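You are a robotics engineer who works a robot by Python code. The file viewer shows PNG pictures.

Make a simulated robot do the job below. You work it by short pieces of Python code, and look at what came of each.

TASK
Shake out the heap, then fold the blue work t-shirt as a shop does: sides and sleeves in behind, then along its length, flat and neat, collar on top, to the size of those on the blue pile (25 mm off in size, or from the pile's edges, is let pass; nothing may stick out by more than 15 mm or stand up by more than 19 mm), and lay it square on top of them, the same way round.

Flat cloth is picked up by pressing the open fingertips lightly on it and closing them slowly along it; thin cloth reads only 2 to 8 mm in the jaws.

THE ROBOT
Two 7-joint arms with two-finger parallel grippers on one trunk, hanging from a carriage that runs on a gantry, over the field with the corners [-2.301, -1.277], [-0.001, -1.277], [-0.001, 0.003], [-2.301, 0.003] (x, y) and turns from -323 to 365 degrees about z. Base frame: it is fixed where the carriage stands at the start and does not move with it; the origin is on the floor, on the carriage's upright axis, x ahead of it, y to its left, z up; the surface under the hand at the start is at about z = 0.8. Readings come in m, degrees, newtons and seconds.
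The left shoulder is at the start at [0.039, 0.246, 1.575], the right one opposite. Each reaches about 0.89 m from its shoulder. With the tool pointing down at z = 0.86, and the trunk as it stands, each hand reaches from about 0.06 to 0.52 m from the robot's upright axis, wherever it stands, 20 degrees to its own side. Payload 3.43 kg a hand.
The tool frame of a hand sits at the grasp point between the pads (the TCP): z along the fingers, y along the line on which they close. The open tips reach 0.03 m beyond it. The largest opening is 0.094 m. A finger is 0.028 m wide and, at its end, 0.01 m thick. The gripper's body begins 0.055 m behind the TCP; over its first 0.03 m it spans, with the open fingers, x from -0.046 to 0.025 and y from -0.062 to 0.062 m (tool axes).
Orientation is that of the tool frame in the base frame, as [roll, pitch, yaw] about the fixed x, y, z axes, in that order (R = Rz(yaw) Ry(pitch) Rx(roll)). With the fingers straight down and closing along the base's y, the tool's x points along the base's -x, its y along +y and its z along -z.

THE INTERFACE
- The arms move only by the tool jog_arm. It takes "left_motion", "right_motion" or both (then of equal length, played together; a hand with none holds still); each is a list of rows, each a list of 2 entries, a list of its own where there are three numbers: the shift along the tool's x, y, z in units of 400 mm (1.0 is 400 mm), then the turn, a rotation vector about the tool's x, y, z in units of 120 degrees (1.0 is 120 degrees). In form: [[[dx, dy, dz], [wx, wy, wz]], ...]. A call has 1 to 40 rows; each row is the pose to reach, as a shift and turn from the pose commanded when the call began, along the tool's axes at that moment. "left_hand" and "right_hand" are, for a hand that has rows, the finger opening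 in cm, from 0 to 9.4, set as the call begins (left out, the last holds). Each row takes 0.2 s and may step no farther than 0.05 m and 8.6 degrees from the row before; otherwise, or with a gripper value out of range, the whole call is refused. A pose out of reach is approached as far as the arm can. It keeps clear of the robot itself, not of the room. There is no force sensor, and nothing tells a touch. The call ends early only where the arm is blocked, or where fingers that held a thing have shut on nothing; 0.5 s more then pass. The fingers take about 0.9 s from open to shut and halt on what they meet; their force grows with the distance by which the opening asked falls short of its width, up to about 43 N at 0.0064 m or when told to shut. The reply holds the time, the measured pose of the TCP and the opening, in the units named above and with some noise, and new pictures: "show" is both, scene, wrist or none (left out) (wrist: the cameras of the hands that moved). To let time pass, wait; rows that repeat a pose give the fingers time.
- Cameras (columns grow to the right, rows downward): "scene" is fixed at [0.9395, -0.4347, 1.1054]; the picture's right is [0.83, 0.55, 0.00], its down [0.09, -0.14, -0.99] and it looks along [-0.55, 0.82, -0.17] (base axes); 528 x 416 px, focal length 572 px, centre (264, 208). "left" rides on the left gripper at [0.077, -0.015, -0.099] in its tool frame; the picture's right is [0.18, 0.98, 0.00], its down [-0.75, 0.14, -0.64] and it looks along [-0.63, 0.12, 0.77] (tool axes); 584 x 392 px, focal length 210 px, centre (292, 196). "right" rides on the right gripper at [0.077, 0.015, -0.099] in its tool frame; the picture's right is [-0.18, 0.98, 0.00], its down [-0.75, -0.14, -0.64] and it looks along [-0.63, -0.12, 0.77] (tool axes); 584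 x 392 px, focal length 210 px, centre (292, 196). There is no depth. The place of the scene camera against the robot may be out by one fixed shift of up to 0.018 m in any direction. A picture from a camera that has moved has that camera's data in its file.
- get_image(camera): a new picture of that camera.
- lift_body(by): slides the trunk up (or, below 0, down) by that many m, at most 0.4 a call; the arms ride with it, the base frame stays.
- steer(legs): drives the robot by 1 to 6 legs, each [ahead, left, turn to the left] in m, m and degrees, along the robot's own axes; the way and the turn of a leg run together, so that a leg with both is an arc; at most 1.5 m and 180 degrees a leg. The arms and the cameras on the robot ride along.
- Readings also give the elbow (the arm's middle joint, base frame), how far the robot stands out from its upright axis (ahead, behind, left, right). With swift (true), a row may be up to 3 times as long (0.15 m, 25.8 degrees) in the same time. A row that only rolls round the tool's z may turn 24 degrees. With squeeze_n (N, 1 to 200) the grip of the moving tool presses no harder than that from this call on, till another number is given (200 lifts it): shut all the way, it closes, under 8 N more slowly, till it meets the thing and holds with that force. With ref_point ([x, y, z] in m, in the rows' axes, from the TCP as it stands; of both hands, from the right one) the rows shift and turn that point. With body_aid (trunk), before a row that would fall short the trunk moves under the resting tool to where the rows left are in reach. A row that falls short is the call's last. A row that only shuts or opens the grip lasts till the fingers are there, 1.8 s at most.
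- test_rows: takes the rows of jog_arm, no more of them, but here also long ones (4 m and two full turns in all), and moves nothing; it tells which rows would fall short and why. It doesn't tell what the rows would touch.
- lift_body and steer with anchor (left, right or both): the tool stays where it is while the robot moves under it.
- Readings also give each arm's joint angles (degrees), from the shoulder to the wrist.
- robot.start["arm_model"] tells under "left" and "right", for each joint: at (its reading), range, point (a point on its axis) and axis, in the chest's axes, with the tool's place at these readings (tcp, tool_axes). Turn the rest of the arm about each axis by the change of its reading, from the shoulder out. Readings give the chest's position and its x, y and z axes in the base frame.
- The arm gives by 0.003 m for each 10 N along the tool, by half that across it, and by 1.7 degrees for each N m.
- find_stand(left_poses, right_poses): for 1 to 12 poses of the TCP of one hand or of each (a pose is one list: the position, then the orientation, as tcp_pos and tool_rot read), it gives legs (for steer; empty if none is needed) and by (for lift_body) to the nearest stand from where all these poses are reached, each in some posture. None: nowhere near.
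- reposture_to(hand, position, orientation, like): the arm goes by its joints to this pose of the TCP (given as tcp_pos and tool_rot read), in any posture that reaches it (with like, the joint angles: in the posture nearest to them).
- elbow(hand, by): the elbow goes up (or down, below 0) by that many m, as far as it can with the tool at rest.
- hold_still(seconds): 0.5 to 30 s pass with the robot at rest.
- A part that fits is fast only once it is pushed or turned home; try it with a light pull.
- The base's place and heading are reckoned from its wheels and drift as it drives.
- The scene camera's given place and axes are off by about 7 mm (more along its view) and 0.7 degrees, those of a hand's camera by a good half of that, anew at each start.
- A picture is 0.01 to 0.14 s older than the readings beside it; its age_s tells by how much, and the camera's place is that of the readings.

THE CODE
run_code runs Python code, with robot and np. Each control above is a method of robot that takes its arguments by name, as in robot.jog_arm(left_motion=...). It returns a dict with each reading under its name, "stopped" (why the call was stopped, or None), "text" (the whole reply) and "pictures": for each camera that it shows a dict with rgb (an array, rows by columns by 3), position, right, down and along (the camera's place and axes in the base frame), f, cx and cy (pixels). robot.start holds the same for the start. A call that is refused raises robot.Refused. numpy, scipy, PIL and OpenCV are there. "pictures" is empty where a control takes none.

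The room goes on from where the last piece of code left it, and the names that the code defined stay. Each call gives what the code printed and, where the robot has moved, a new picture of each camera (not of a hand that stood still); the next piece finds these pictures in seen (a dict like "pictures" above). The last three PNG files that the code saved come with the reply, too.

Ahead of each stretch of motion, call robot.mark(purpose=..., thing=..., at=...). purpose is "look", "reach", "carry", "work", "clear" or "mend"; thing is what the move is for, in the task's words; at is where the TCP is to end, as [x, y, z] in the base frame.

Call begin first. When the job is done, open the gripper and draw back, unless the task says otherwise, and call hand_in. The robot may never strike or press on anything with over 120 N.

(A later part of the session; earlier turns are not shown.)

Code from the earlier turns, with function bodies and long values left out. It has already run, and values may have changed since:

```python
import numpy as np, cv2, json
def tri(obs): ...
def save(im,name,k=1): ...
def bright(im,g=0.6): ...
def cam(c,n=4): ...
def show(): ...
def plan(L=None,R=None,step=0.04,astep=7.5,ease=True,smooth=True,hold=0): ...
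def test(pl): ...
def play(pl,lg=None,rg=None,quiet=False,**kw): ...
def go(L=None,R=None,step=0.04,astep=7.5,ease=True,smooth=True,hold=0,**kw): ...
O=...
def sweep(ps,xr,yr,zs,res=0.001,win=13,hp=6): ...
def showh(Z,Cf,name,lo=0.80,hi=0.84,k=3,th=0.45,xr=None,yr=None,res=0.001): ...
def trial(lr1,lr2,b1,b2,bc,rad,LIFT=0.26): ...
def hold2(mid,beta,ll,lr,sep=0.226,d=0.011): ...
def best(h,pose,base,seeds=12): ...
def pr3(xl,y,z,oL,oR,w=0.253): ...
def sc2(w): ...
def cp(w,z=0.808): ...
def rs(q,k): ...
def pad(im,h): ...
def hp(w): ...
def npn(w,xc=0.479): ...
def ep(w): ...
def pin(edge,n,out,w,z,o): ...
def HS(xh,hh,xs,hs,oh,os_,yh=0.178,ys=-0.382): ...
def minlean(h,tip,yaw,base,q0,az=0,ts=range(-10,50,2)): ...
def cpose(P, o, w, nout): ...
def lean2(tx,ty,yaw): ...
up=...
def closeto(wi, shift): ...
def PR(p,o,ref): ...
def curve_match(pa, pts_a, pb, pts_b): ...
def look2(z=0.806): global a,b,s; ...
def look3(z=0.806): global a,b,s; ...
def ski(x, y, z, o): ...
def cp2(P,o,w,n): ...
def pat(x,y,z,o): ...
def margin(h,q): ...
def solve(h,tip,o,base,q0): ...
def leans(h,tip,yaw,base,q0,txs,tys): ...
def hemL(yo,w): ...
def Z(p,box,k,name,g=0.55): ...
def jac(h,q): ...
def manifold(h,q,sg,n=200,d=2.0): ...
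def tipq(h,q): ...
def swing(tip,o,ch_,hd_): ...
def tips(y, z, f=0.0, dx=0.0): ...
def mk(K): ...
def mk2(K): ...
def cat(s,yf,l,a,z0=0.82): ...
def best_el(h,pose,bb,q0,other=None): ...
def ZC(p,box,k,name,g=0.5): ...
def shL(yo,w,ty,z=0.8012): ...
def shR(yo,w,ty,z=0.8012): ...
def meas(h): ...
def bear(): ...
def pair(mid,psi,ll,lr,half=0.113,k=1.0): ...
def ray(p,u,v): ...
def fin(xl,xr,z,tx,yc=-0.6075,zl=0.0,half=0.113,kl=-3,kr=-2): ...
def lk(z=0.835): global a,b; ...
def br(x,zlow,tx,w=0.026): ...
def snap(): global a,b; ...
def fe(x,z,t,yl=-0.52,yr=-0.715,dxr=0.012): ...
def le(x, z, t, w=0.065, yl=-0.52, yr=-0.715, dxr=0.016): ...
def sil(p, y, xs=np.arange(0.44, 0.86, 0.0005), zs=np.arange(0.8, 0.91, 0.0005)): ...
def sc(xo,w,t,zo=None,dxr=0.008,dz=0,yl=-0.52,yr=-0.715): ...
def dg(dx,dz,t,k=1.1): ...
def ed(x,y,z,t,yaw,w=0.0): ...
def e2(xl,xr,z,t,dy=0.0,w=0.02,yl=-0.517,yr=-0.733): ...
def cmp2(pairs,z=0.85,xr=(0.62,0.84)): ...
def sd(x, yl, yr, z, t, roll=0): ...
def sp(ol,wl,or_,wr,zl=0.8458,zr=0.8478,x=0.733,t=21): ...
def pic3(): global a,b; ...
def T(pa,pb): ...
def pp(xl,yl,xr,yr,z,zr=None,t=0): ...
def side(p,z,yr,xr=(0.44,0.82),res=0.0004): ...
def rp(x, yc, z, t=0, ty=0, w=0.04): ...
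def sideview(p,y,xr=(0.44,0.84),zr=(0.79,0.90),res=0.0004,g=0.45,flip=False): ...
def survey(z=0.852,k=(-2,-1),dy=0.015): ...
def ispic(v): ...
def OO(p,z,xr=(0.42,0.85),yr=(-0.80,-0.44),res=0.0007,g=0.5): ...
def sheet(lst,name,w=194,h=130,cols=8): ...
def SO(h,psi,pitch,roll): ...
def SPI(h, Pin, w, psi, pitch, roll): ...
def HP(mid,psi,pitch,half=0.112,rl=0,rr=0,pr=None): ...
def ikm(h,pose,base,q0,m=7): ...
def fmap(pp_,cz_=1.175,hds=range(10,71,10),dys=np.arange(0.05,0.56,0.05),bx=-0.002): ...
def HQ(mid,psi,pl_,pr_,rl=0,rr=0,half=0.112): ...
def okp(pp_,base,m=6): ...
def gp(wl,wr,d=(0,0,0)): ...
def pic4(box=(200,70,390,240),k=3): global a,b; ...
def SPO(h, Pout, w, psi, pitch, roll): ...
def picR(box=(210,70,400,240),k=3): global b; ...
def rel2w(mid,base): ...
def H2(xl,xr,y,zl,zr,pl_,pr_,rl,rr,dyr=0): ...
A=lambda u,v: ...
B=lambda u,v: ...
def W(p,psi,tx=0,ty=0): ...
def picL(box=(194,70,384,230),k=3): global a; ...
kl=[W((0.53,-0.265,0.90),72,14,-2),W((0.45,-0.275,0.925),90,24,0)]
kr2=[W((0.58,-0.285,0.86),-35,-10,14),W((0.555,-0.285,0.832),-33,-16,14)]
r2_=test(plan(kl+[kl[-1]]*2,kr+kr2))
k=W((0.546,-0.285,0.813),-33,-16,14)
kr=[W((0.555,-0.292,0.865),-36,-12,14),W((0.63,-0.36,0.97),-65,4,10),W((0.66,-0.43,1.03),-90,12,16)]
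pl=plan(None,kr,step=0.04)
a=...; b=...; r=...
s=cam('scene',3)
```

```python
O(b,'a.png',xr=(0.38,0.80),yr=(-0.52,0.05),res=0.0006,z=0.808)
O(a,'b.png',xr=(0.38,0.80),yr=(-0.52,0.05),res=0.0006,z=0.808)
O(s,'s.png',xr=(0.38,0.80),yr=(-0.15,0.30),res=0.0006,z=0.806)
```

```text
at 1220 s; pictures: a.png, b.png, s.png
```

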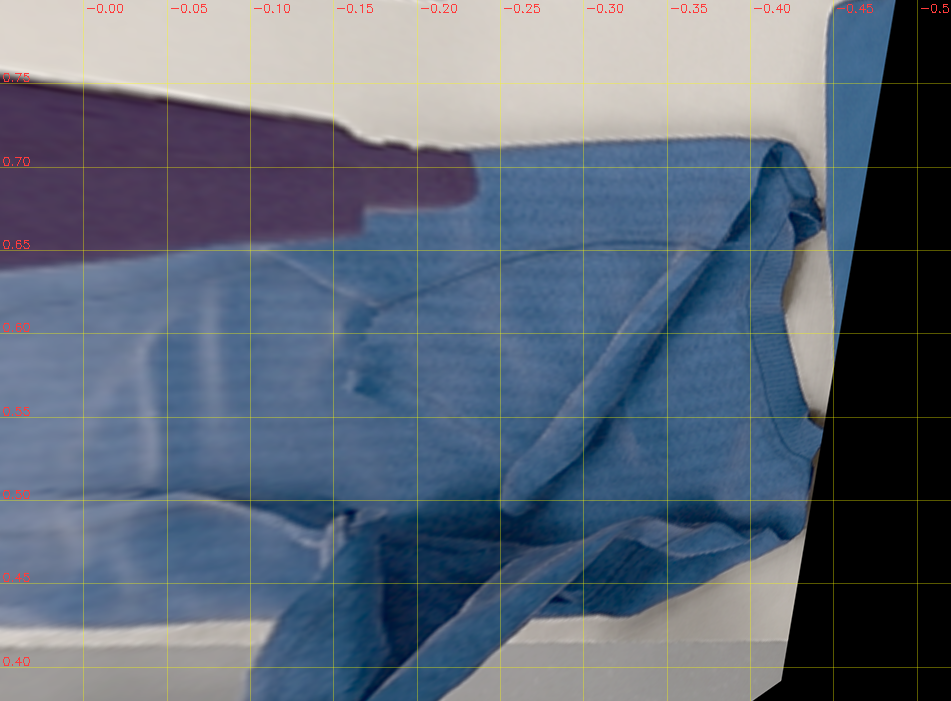

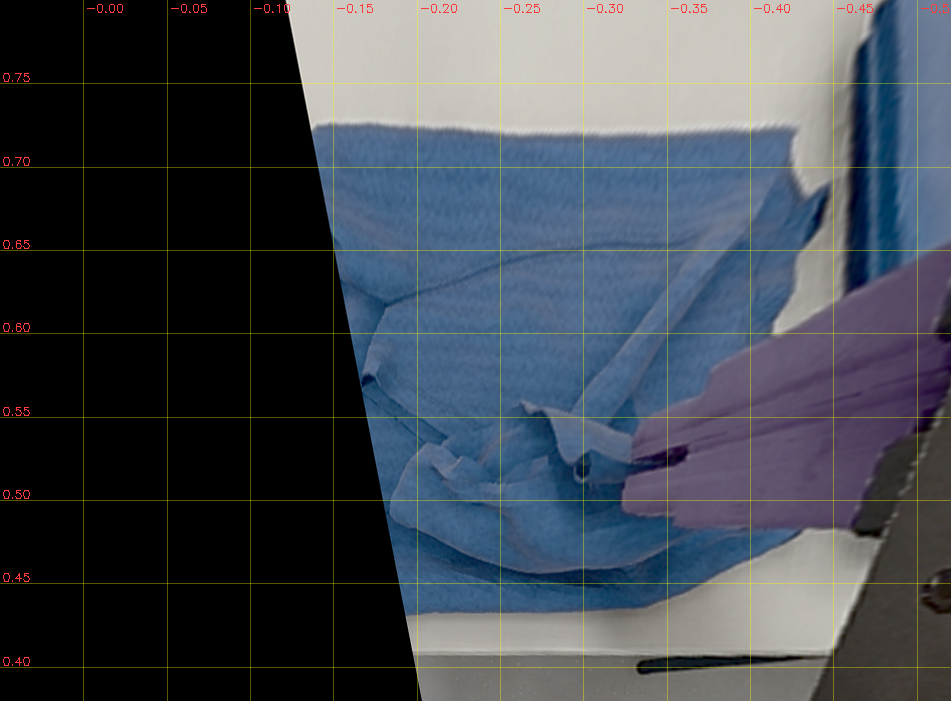

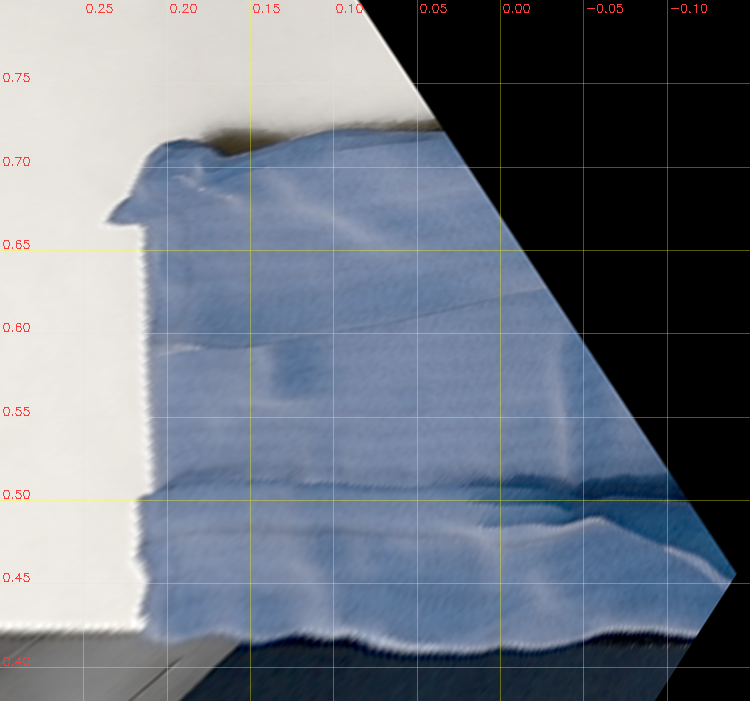

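```python
robot.mark(purpose='work',thing='near sleeve of the blue t-shirt, folded in behind',at=[0.655,-0.275,0.85])
pl=plan(L=[W((0.545,-0.277,0.922),70,23,-3),W((0.625,-0.278,0.875),48,22,-8)],step=0.025)
r=test(pl)
if 'every row' in r['text']:
    play(pl); snap()
    O(b,'a.png',xr=(0.38,0.80),yr=(-0.52,0.05),res=0.0006,z=0.808)
    Z(a,(0,0,584,392),2,'b.png');Z(b,(0,0,584,392),2,'c.png')
```

```text
9 rows: every row is in reach
left [0.6141, -0.2732, 0.903] err [0.2 0.9 0.4] 0.2 grip 0.0026 q [103.3, -3.1, -119.6, 67.8, -49.4, 6.7, 24.7] elb [0.32, -0.047, 1.238]
right [0.6542, -0.4373, 1.058] err [ 0.2  0.8 -0.3] 0.3 grip 0.026 q [115.5, 37.3, -109.6, 77.3, -70.3, 21.3, 53.8] elb [0.364, -0.678, 1.289]
chest [-0.0106, -0.3099, 1.1749] base [-0.0118, -0.31, 10.1] t 1222.3
at 1222 s; pictures: scene, left, a.png, b.png, c.png
```

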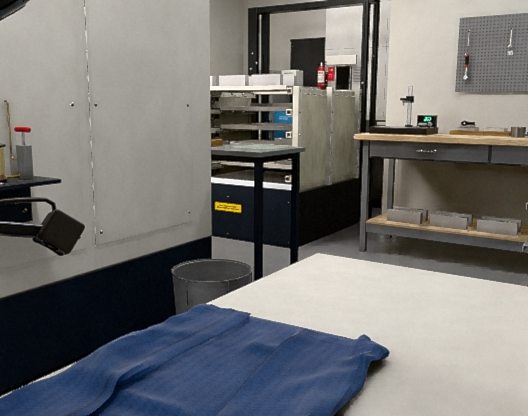

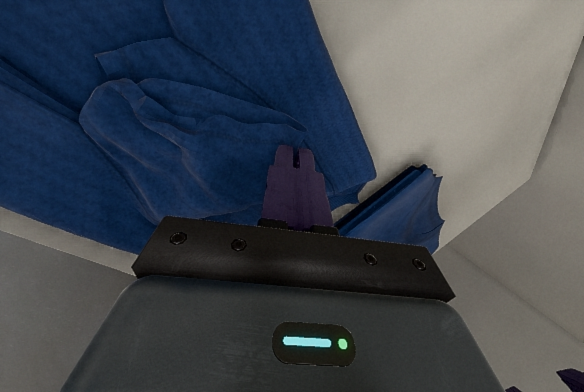

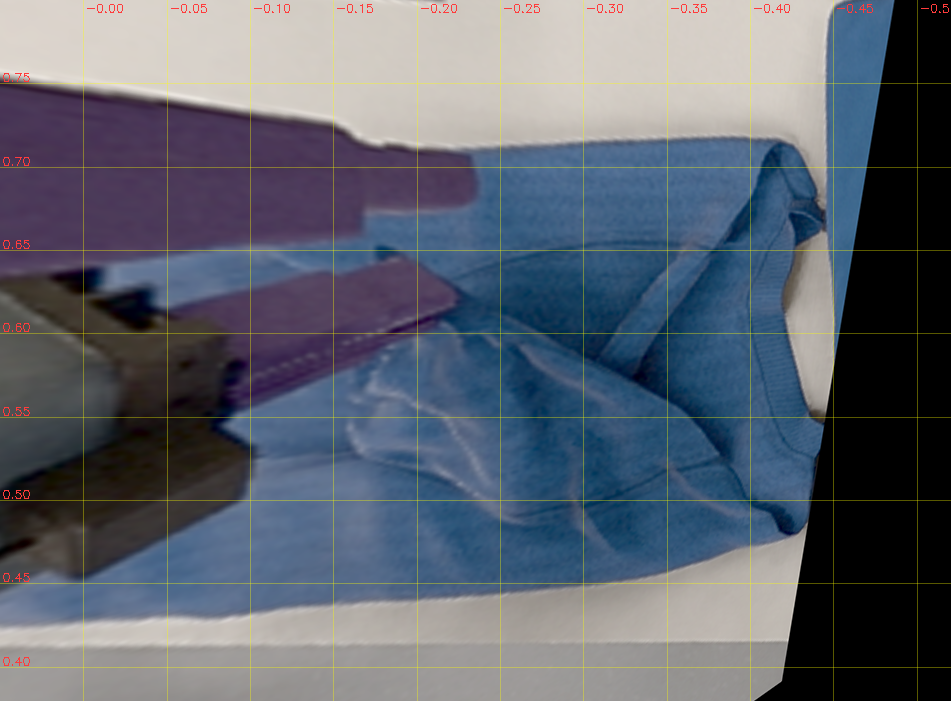

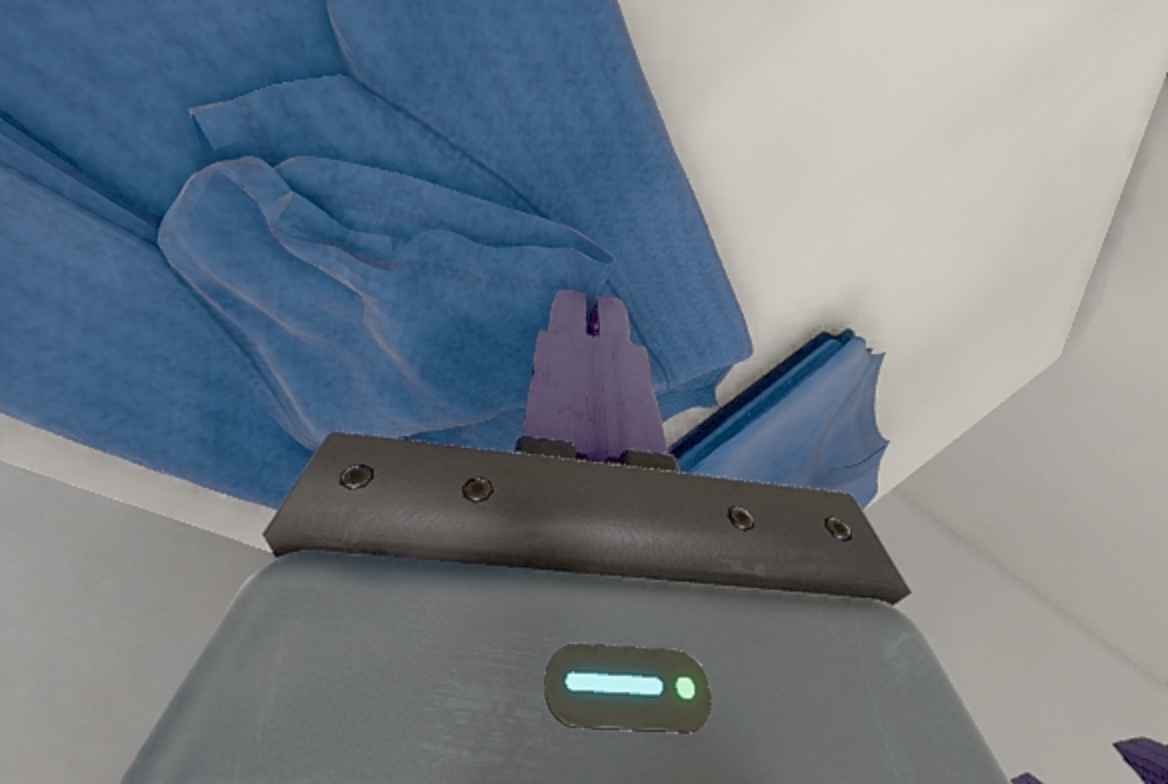

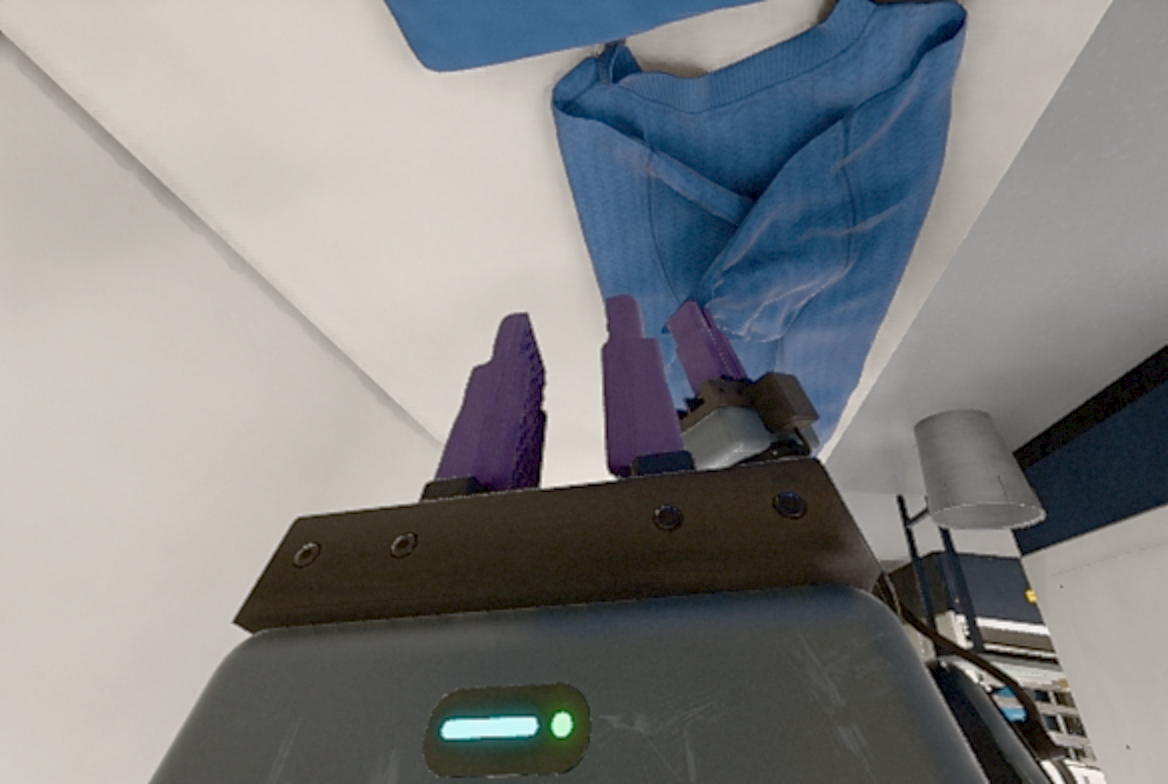

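```python
robot.mark(purpose='work',thing='near sleeve of the blue t-shirt, folded in behind',at=[0.655,-0.287,0.85])
pl=plan(L=[W((0.652,-0.284,0.85),40,22,-9),W((0.668,-0.29,0.824),35,22,-10)],step=0.02)
r=test(pl)
if 'every row' in r['text']:
    play(pl); snap()
    O(b,'a.png',xr=(0.38,0.80),yr=(-0.52,0.05),res=0.0006,z=0.808)
    Z(a,(0,0,584,392),2,'b.png');Z(b,(200,0,520,260),3,'c.png')
```

```text
5 rows: every row is in reach
left [0.6562, -0.2847, 0.8518] err [-0.7  0.5  0.3] 0.3 grip 0.0026 q [93.3, -11.1, -123.2, 46.7, -44.7, 12.2, 4.3] elb [0.324, -0.093, 1.182]
right [0.654, -0.4375, 1.0579] err [ 0.   0.6 -0.4] 0.3 grip 0.026 q [115.1, 37.5, -109.6, 77.6, -69.8, 21.0, 53.9] elb [0.364, -0.679, 1.292]
chest [-0.0107, -0.31, 1.1796] base [-0.0118, -0.31, 10.1] t 1224.0
at 1224 s; pictures: scene, left, a.png, b.png, c.png
```

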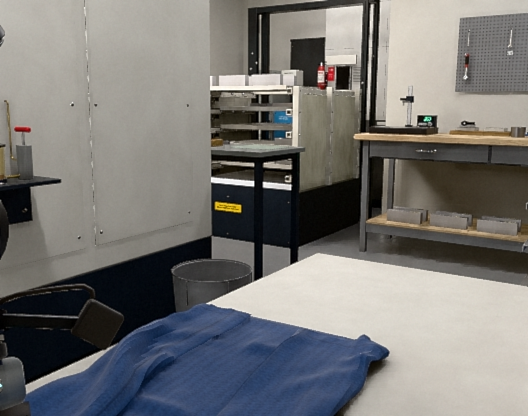

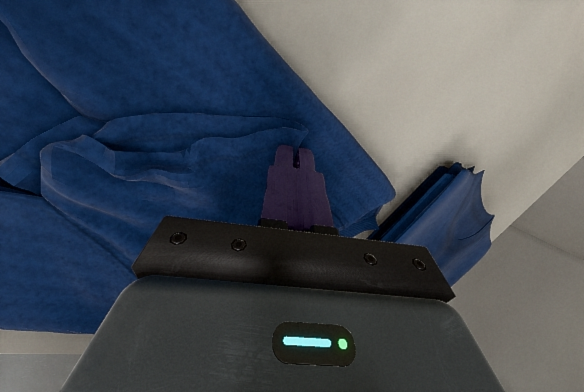

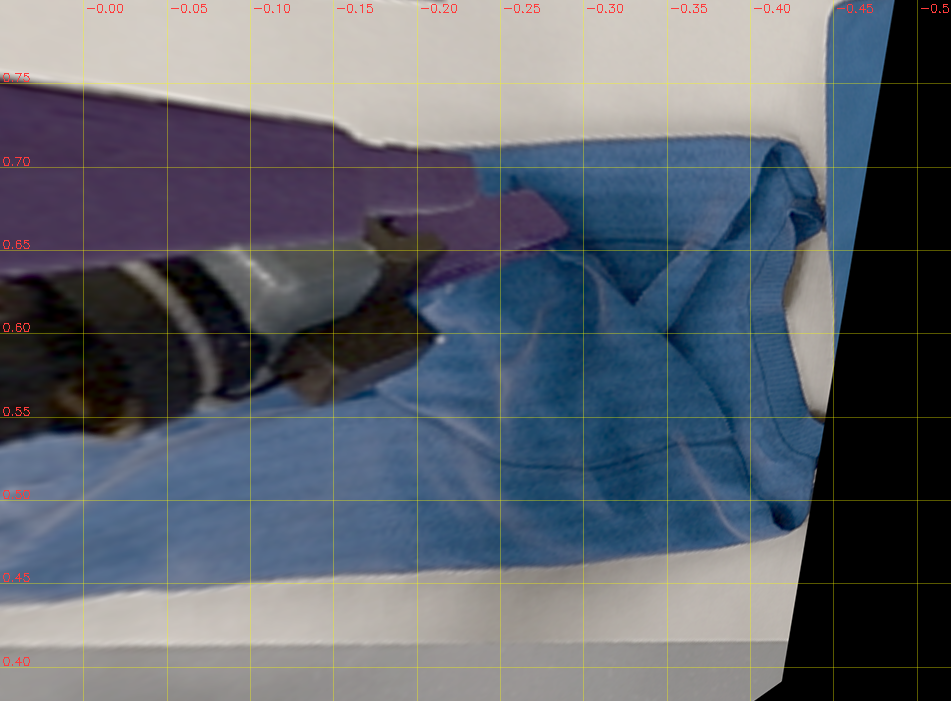

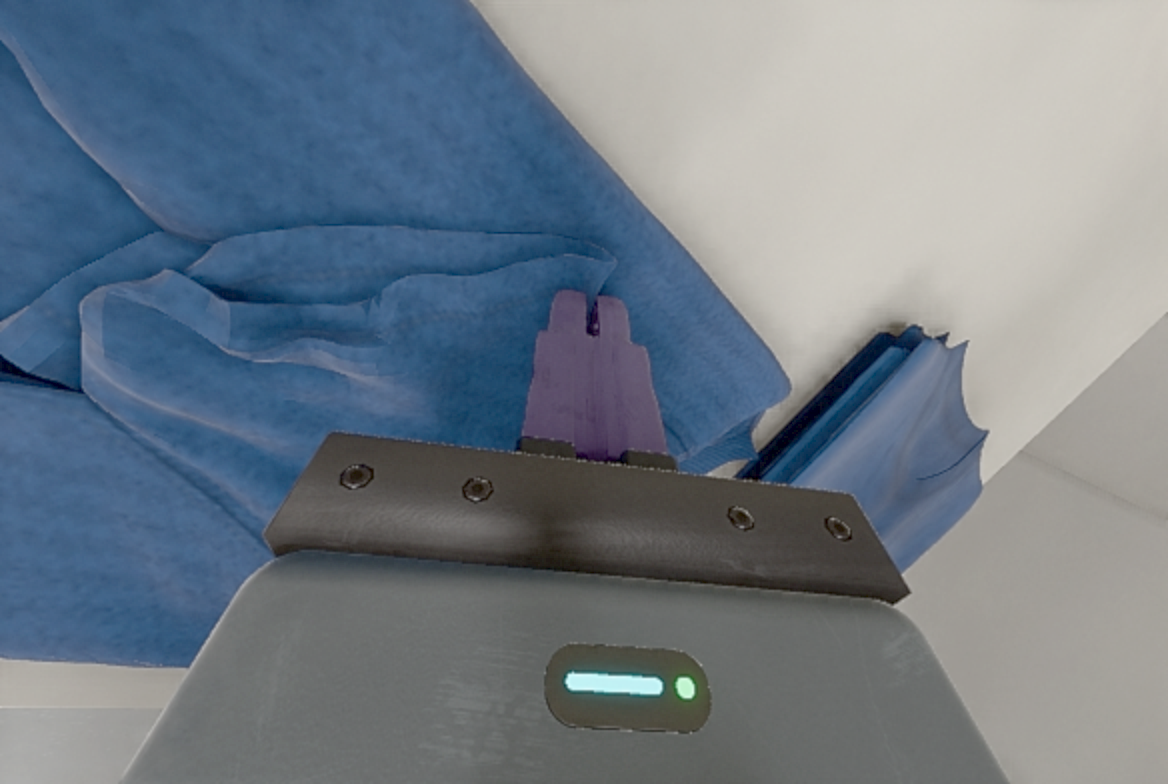

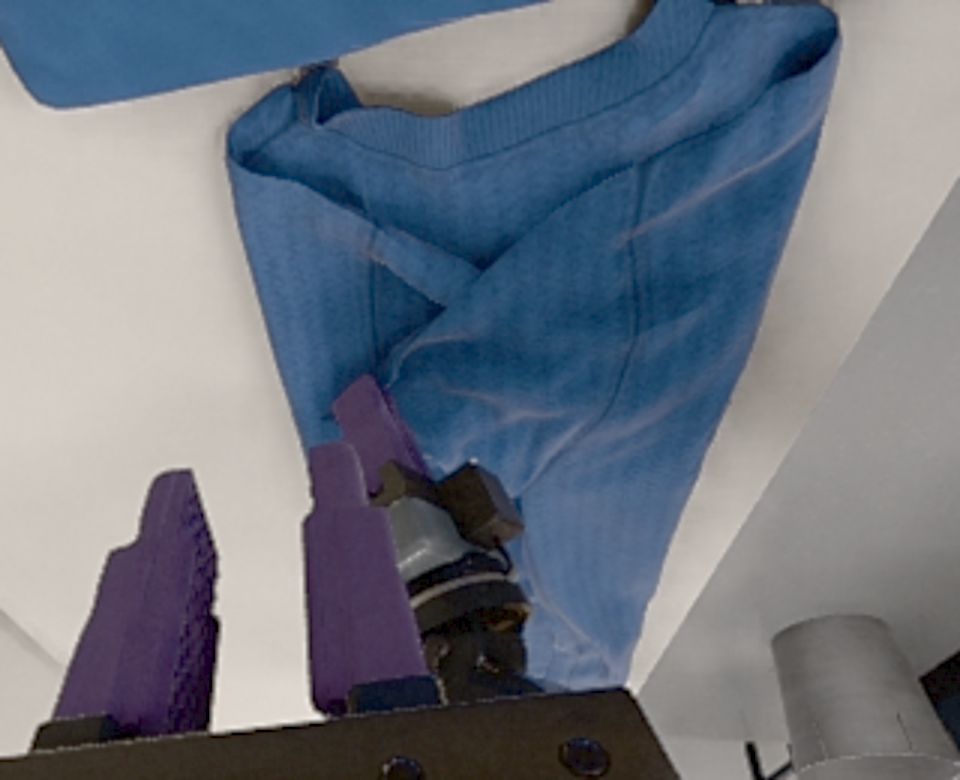

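```python
robot.mark(purpose='clear',thing='near sleeve of the blue t-shirt',at=[0.59,-0.2,1.03])
go(L=[W((0.668,-0.29,0.820),35,22,-10)],lg=2.4,hold=2,quiet=True)
pl=plan(L=[W((0.66,-0.285,0.86),38,22,-10),W((0.60,-0.20,1.0),80,16,-12)],step=0.035)
r=test(pl)
if 'every row' in r['text']:
    play(pl); snap()
    O(b,'a.png',xr=(0.38,0.80),yr=(-0.52,0.05),res=0.0006,z=0.808)
    O(a,'b.png',xr=(0.38,0.80),yr=(-0.52,0.05),res=0.0006,z=0.808);Z(b,(200,0,520,260),3,'c.png')
```

```text
8 rows: every row is in reach
left [0.5922, -0.1934, 1.0286] err [0.3 0.6 0.3] 0.4 grip 0.0235 q [107.5, 13.0, -101.0, 73.3, -68.5, 13.5, 44.2] elb [0.295, 0.042, 1.275]
right [0.6543, -0.4377, 1.0581] err [ 0.3  0.4 -0.2] 0.3 grip 0.026 q [115.1, 37.4, -109.6, 77.6, -69.9, 21.0, 53.9] elb [0.364, -0.679, 1.291]
chest [-0.0105, -0.3101, 1.1793] base [-0.0118, -0.3101, 10.1] t 1227.0
at 1227 s; pictures: scene, left, a.png, b.png, c.png
```

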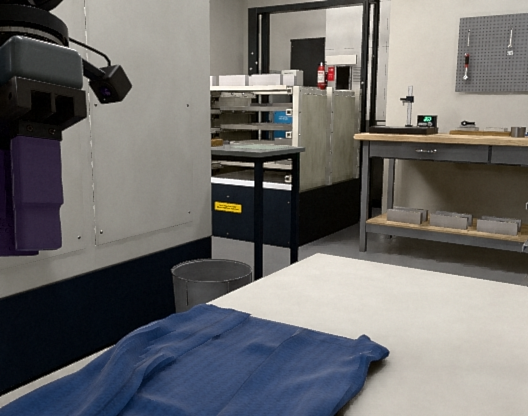

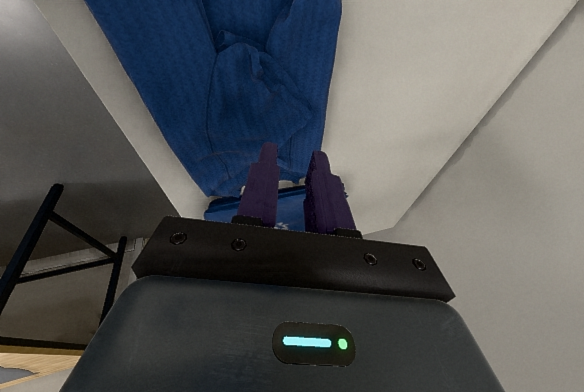

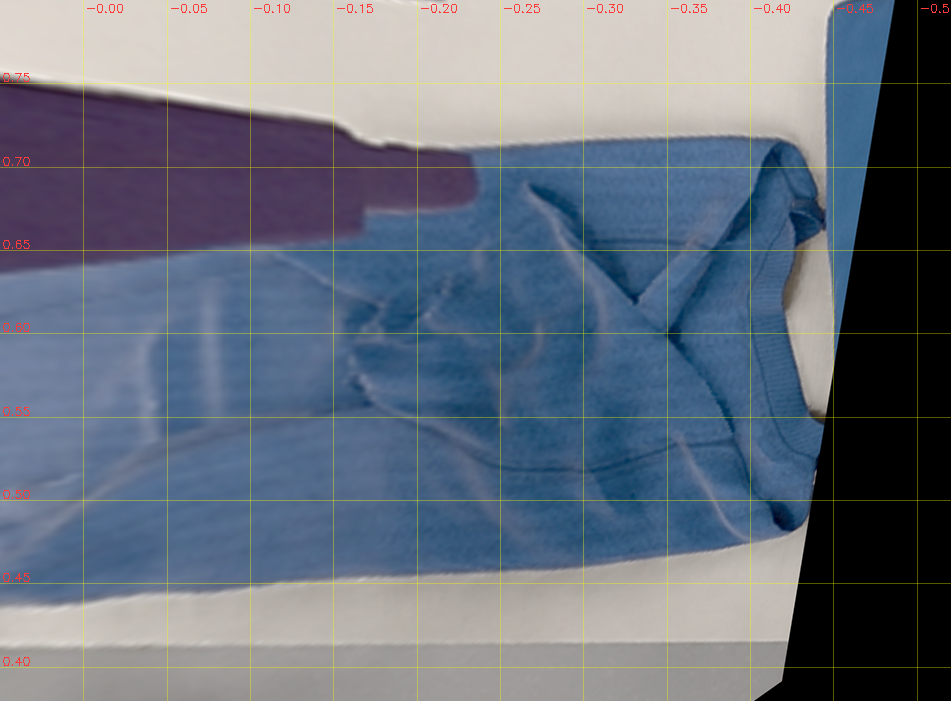

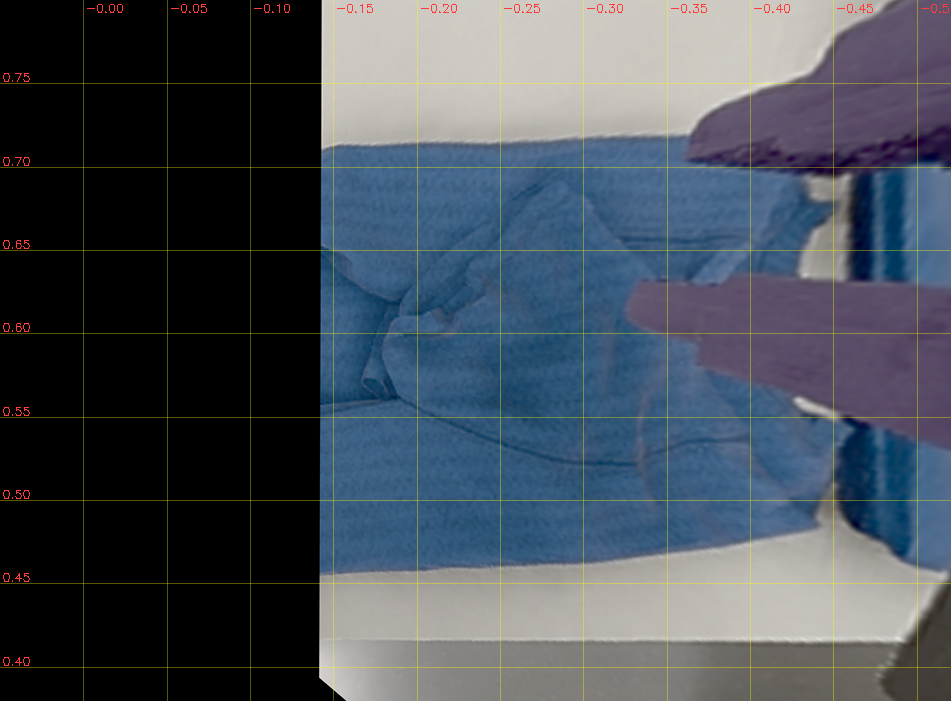

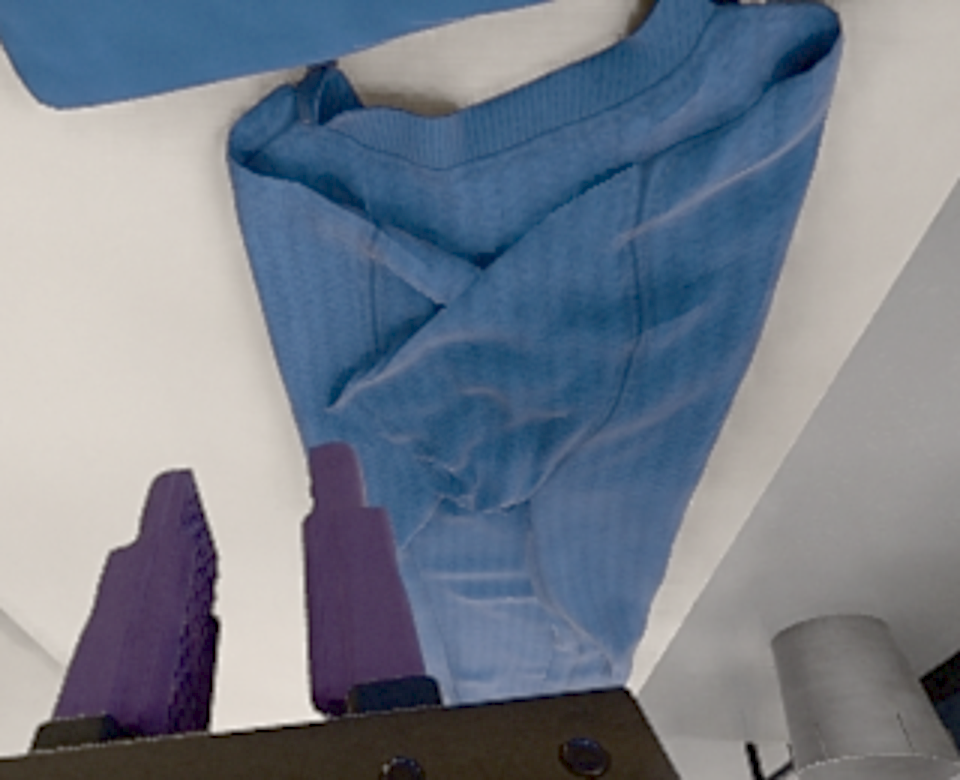

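```python
Z(a,(160,0,380,220),4,'a.png');Z(b,(260,0,490,230),4,'b.png')
```

```text
at 1227 s; pictures: a.png, b.png
```

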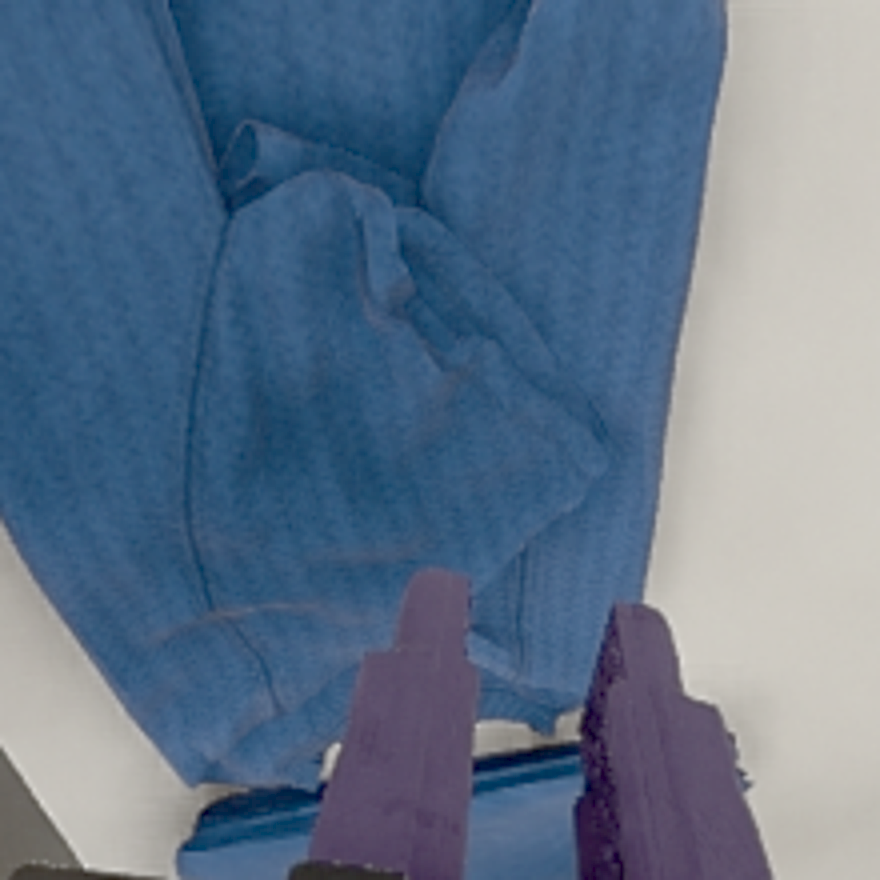

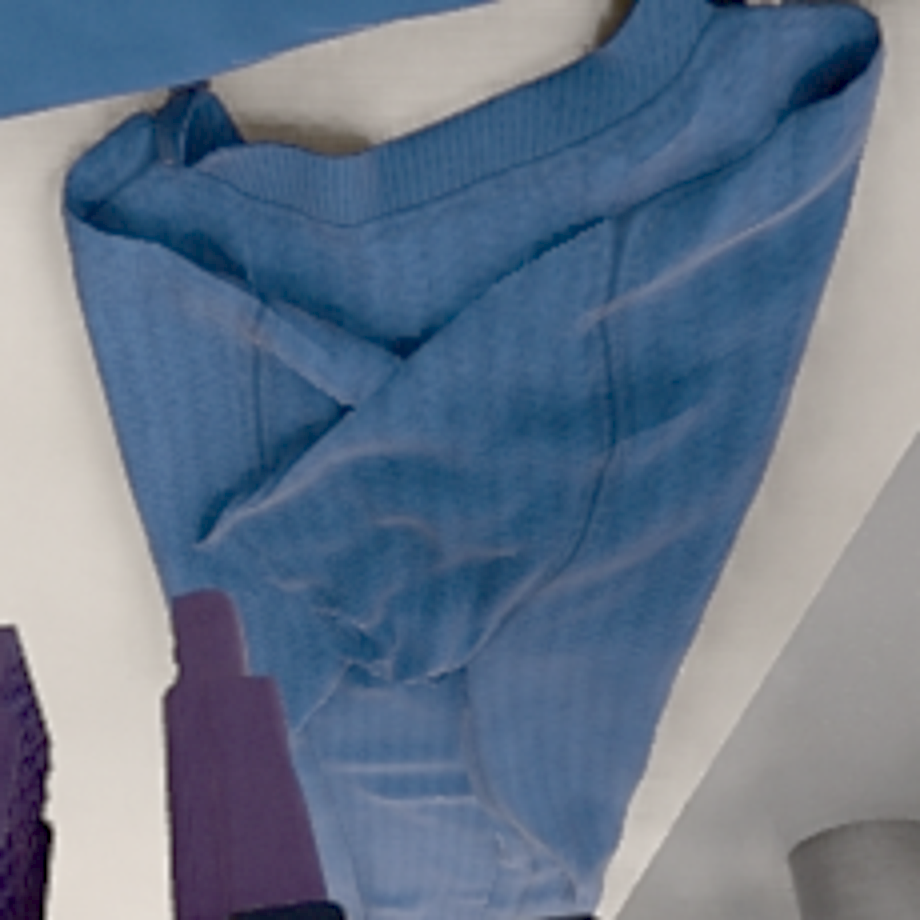

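```python
a=cam('left',8);b=cam('right',8)
xr=(0.43,0.74);yr=(-0.46,-0.12)
Zh,Cf=sweep([a,b],xr,yr,np.arange(0.800,0.845,0.001),win=17)
showh(Zh,Cf,'a.png',th=0.3)
O(b,'b.png',xr=xr,yr=yr,res=0.001/3,z=0.815)
print(tri([(a,160+330/4,175/4),(b,260+400/4,680/4)]))
print(tri([(a,160+607/4,462/4),(b,260+198/4,547/4)]))
print(tri([(a,160+232/4,212/4),(b,260+465/4,668/4)]))
```

```text
(array([ 0.591, -0.177,  0.82 ]), [array([-0.2,  0. ]), array([-0.1,  0. ])])
(array([ 0.686, -0.276,  0.821]), [array([ 0.3, -0. ]), array([ 0.3, -0.1])])
(array([ 0.561, -0.185,  0.819]), [array([-1.4,  0.3]), array([-0.9,  0. ])])
at 1227 s; pictures: a.png, b.png
```

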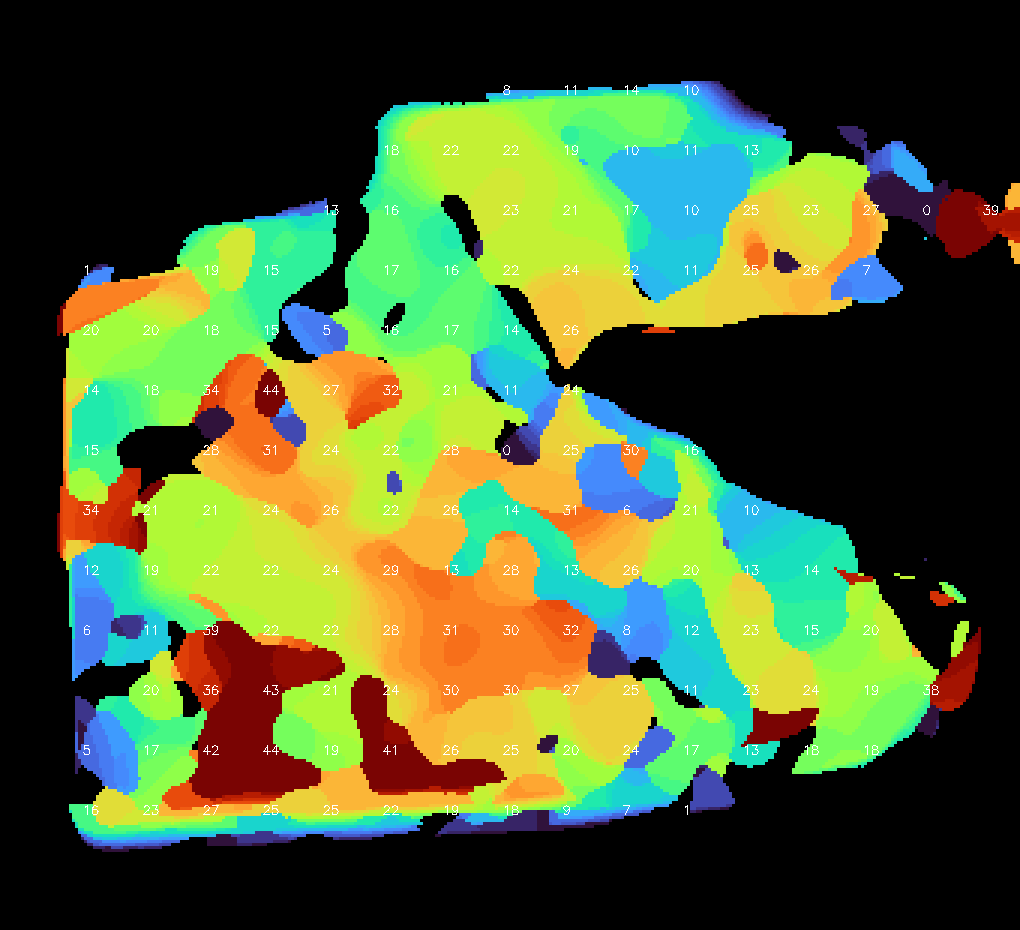

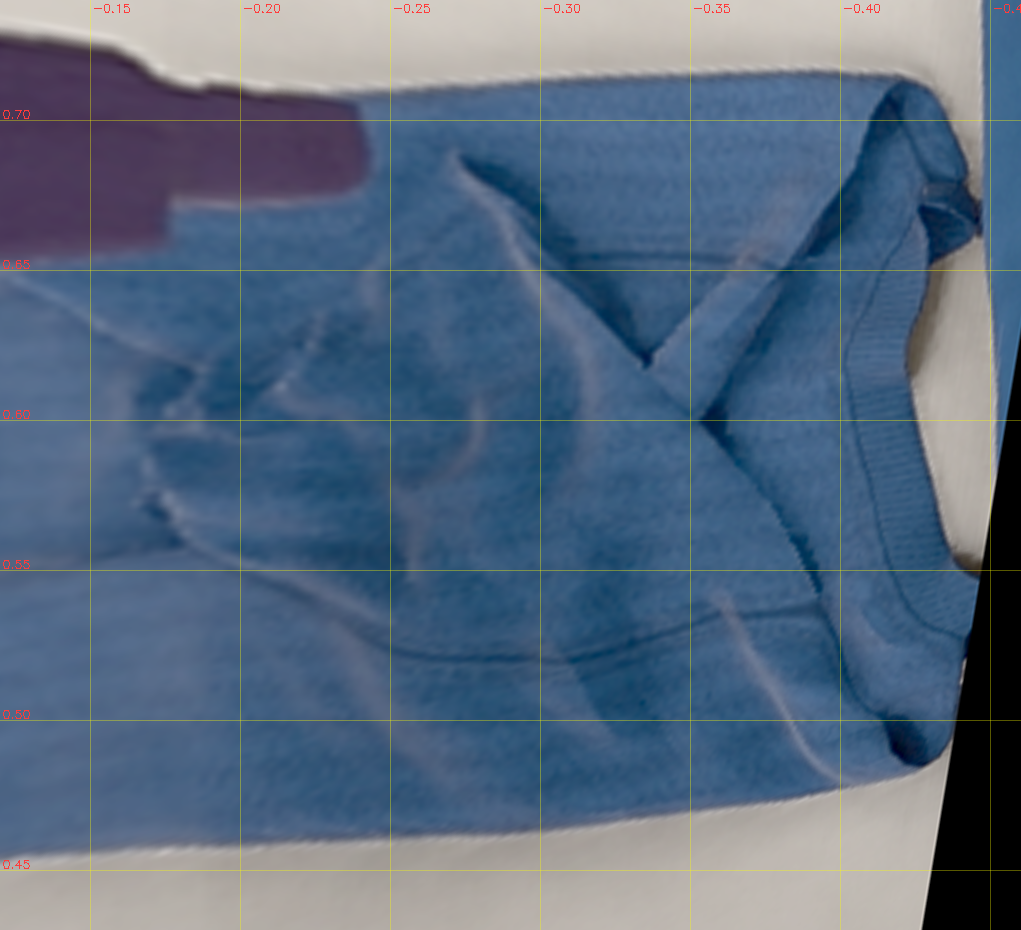

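```python
robot.mark(purpose='reach',thing='near shoulder of the blue t-shirt',at=[0.505,-0.405,0.86])
pl=plan(R=[W((0.56,-0.41,0.93),-90,11,8),W((0.512,-0.405,0.835),-90,10,0)],step=0.035)
r=test(pl)
if 'every row' in r['text']:
    play(pl,rg=0.0,squeeze_n=15); snap()
    O(b,'a.png',xr=(0.42,0.76),yr=(-0.52,-0.25),res=0.0004,z=0.812)
    Z(b,(0,0,584,392),2,'b.png')
```

```text
9 rows: every row is in reach
left [0.5923, -0.1936, 1.0285] err [0.4 0.4 0.2] 0.3 grip 0.0235 q [107.6, 13.0, -101.1, 73.2, -68.5, 13.5, 44.1] elb [0.296, 0.041, 1.275]
right [0.5072, -0.4046, 0.8646] err [0.4 0.4 0.1] 0.2 grip 0.0 q [101.8, 34.8, -115.2, 106.8, -68.0, -5.6, 80.6] elb [0.388, -0.662, 1.226]
chest [-0.0106, -0.3102, 1.1786] base [-0.0118, -0.3101, 10.1] t 1229.3
at 1229 s; pictures: scene, right, a.png, b.png
```

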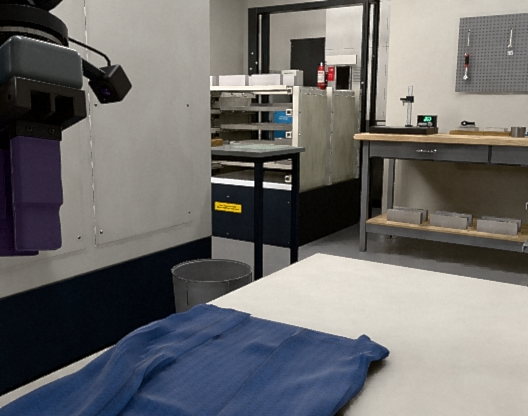

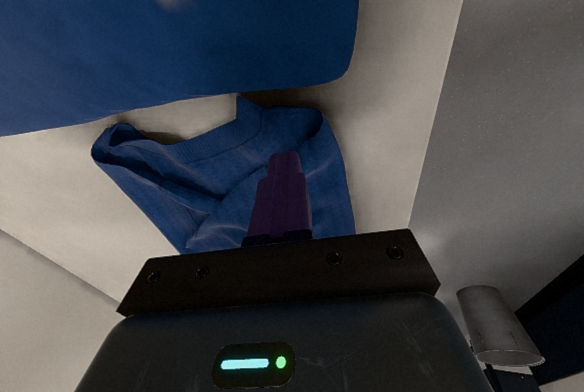

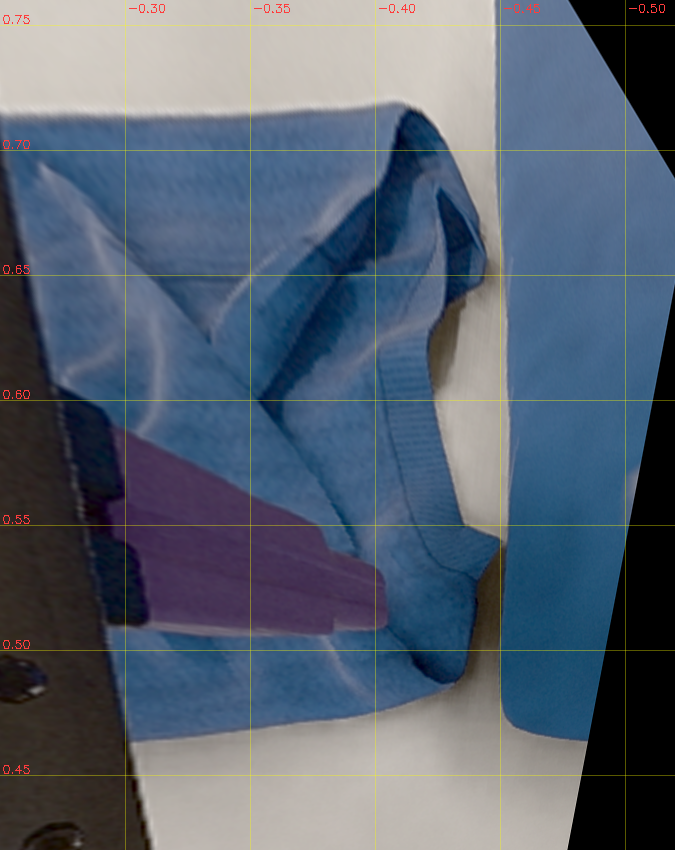

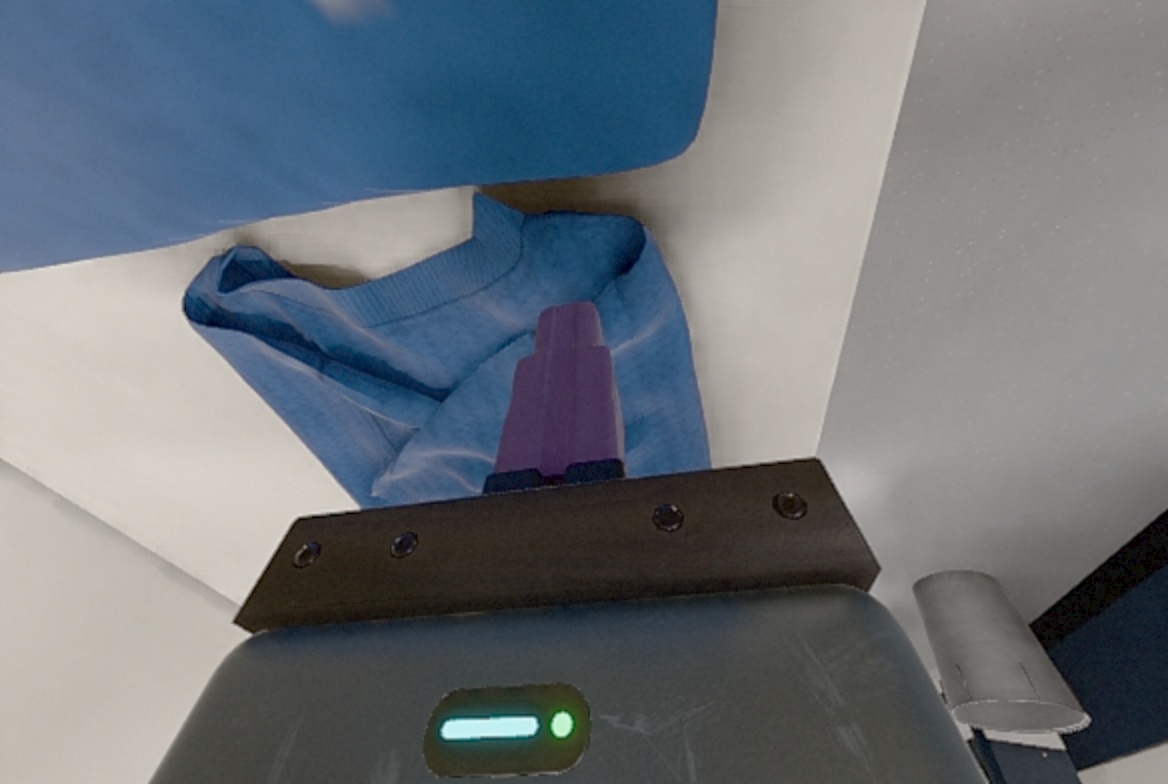

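```python
robot.mark(purpose='work',thing='near shoulder of the blue t-shirt, smoothed outward',at=[0.482,-0.402,0.836])
go(R=[W((0.513,-0.407,0.8075),-90,10,0)],step=0.015,quiet=True);bear()
go(R=[W((0.488,-0.404,0.8075),-90,10,0)],step=0.009,quiet=True);bear()
snap()
O(b,'a.png',xr=(0.42,0.76),yr=(-0.52,-0.25),res=0.0004,z=0.812)
Z(b,(0,0,584,392),2,'b.png');O(a,'c.png',xr=(0.38,0.80),yr=(-0.52,0.05),res=0.0006,z=0.808)
```

```text
left rot err [-0.25  0.06 -0.15] tips [array([ 0.589, -0.198,  0.997]), array([ 0.611, -0.201,  1.004])]
right rot err [0.1 0.3 0.1] tips [array([ 0.513, -0.407,  0.807]), array([ 0.513, -0.407,  0.807])]
left rot err [-0.25  0.06 -0.15] tips [array([ 0.589, -0.198,  0.997]), array([ 0.611, -0.201,  1.004])]
right rot err [0.1 0.2 0.1] tips [array([ 0.488, -0.403,  0.808]), array([ 0.488, -0.403,  0.808])]
at 1232 s; pictures: scene, right, a.png, b.png, c.png
```

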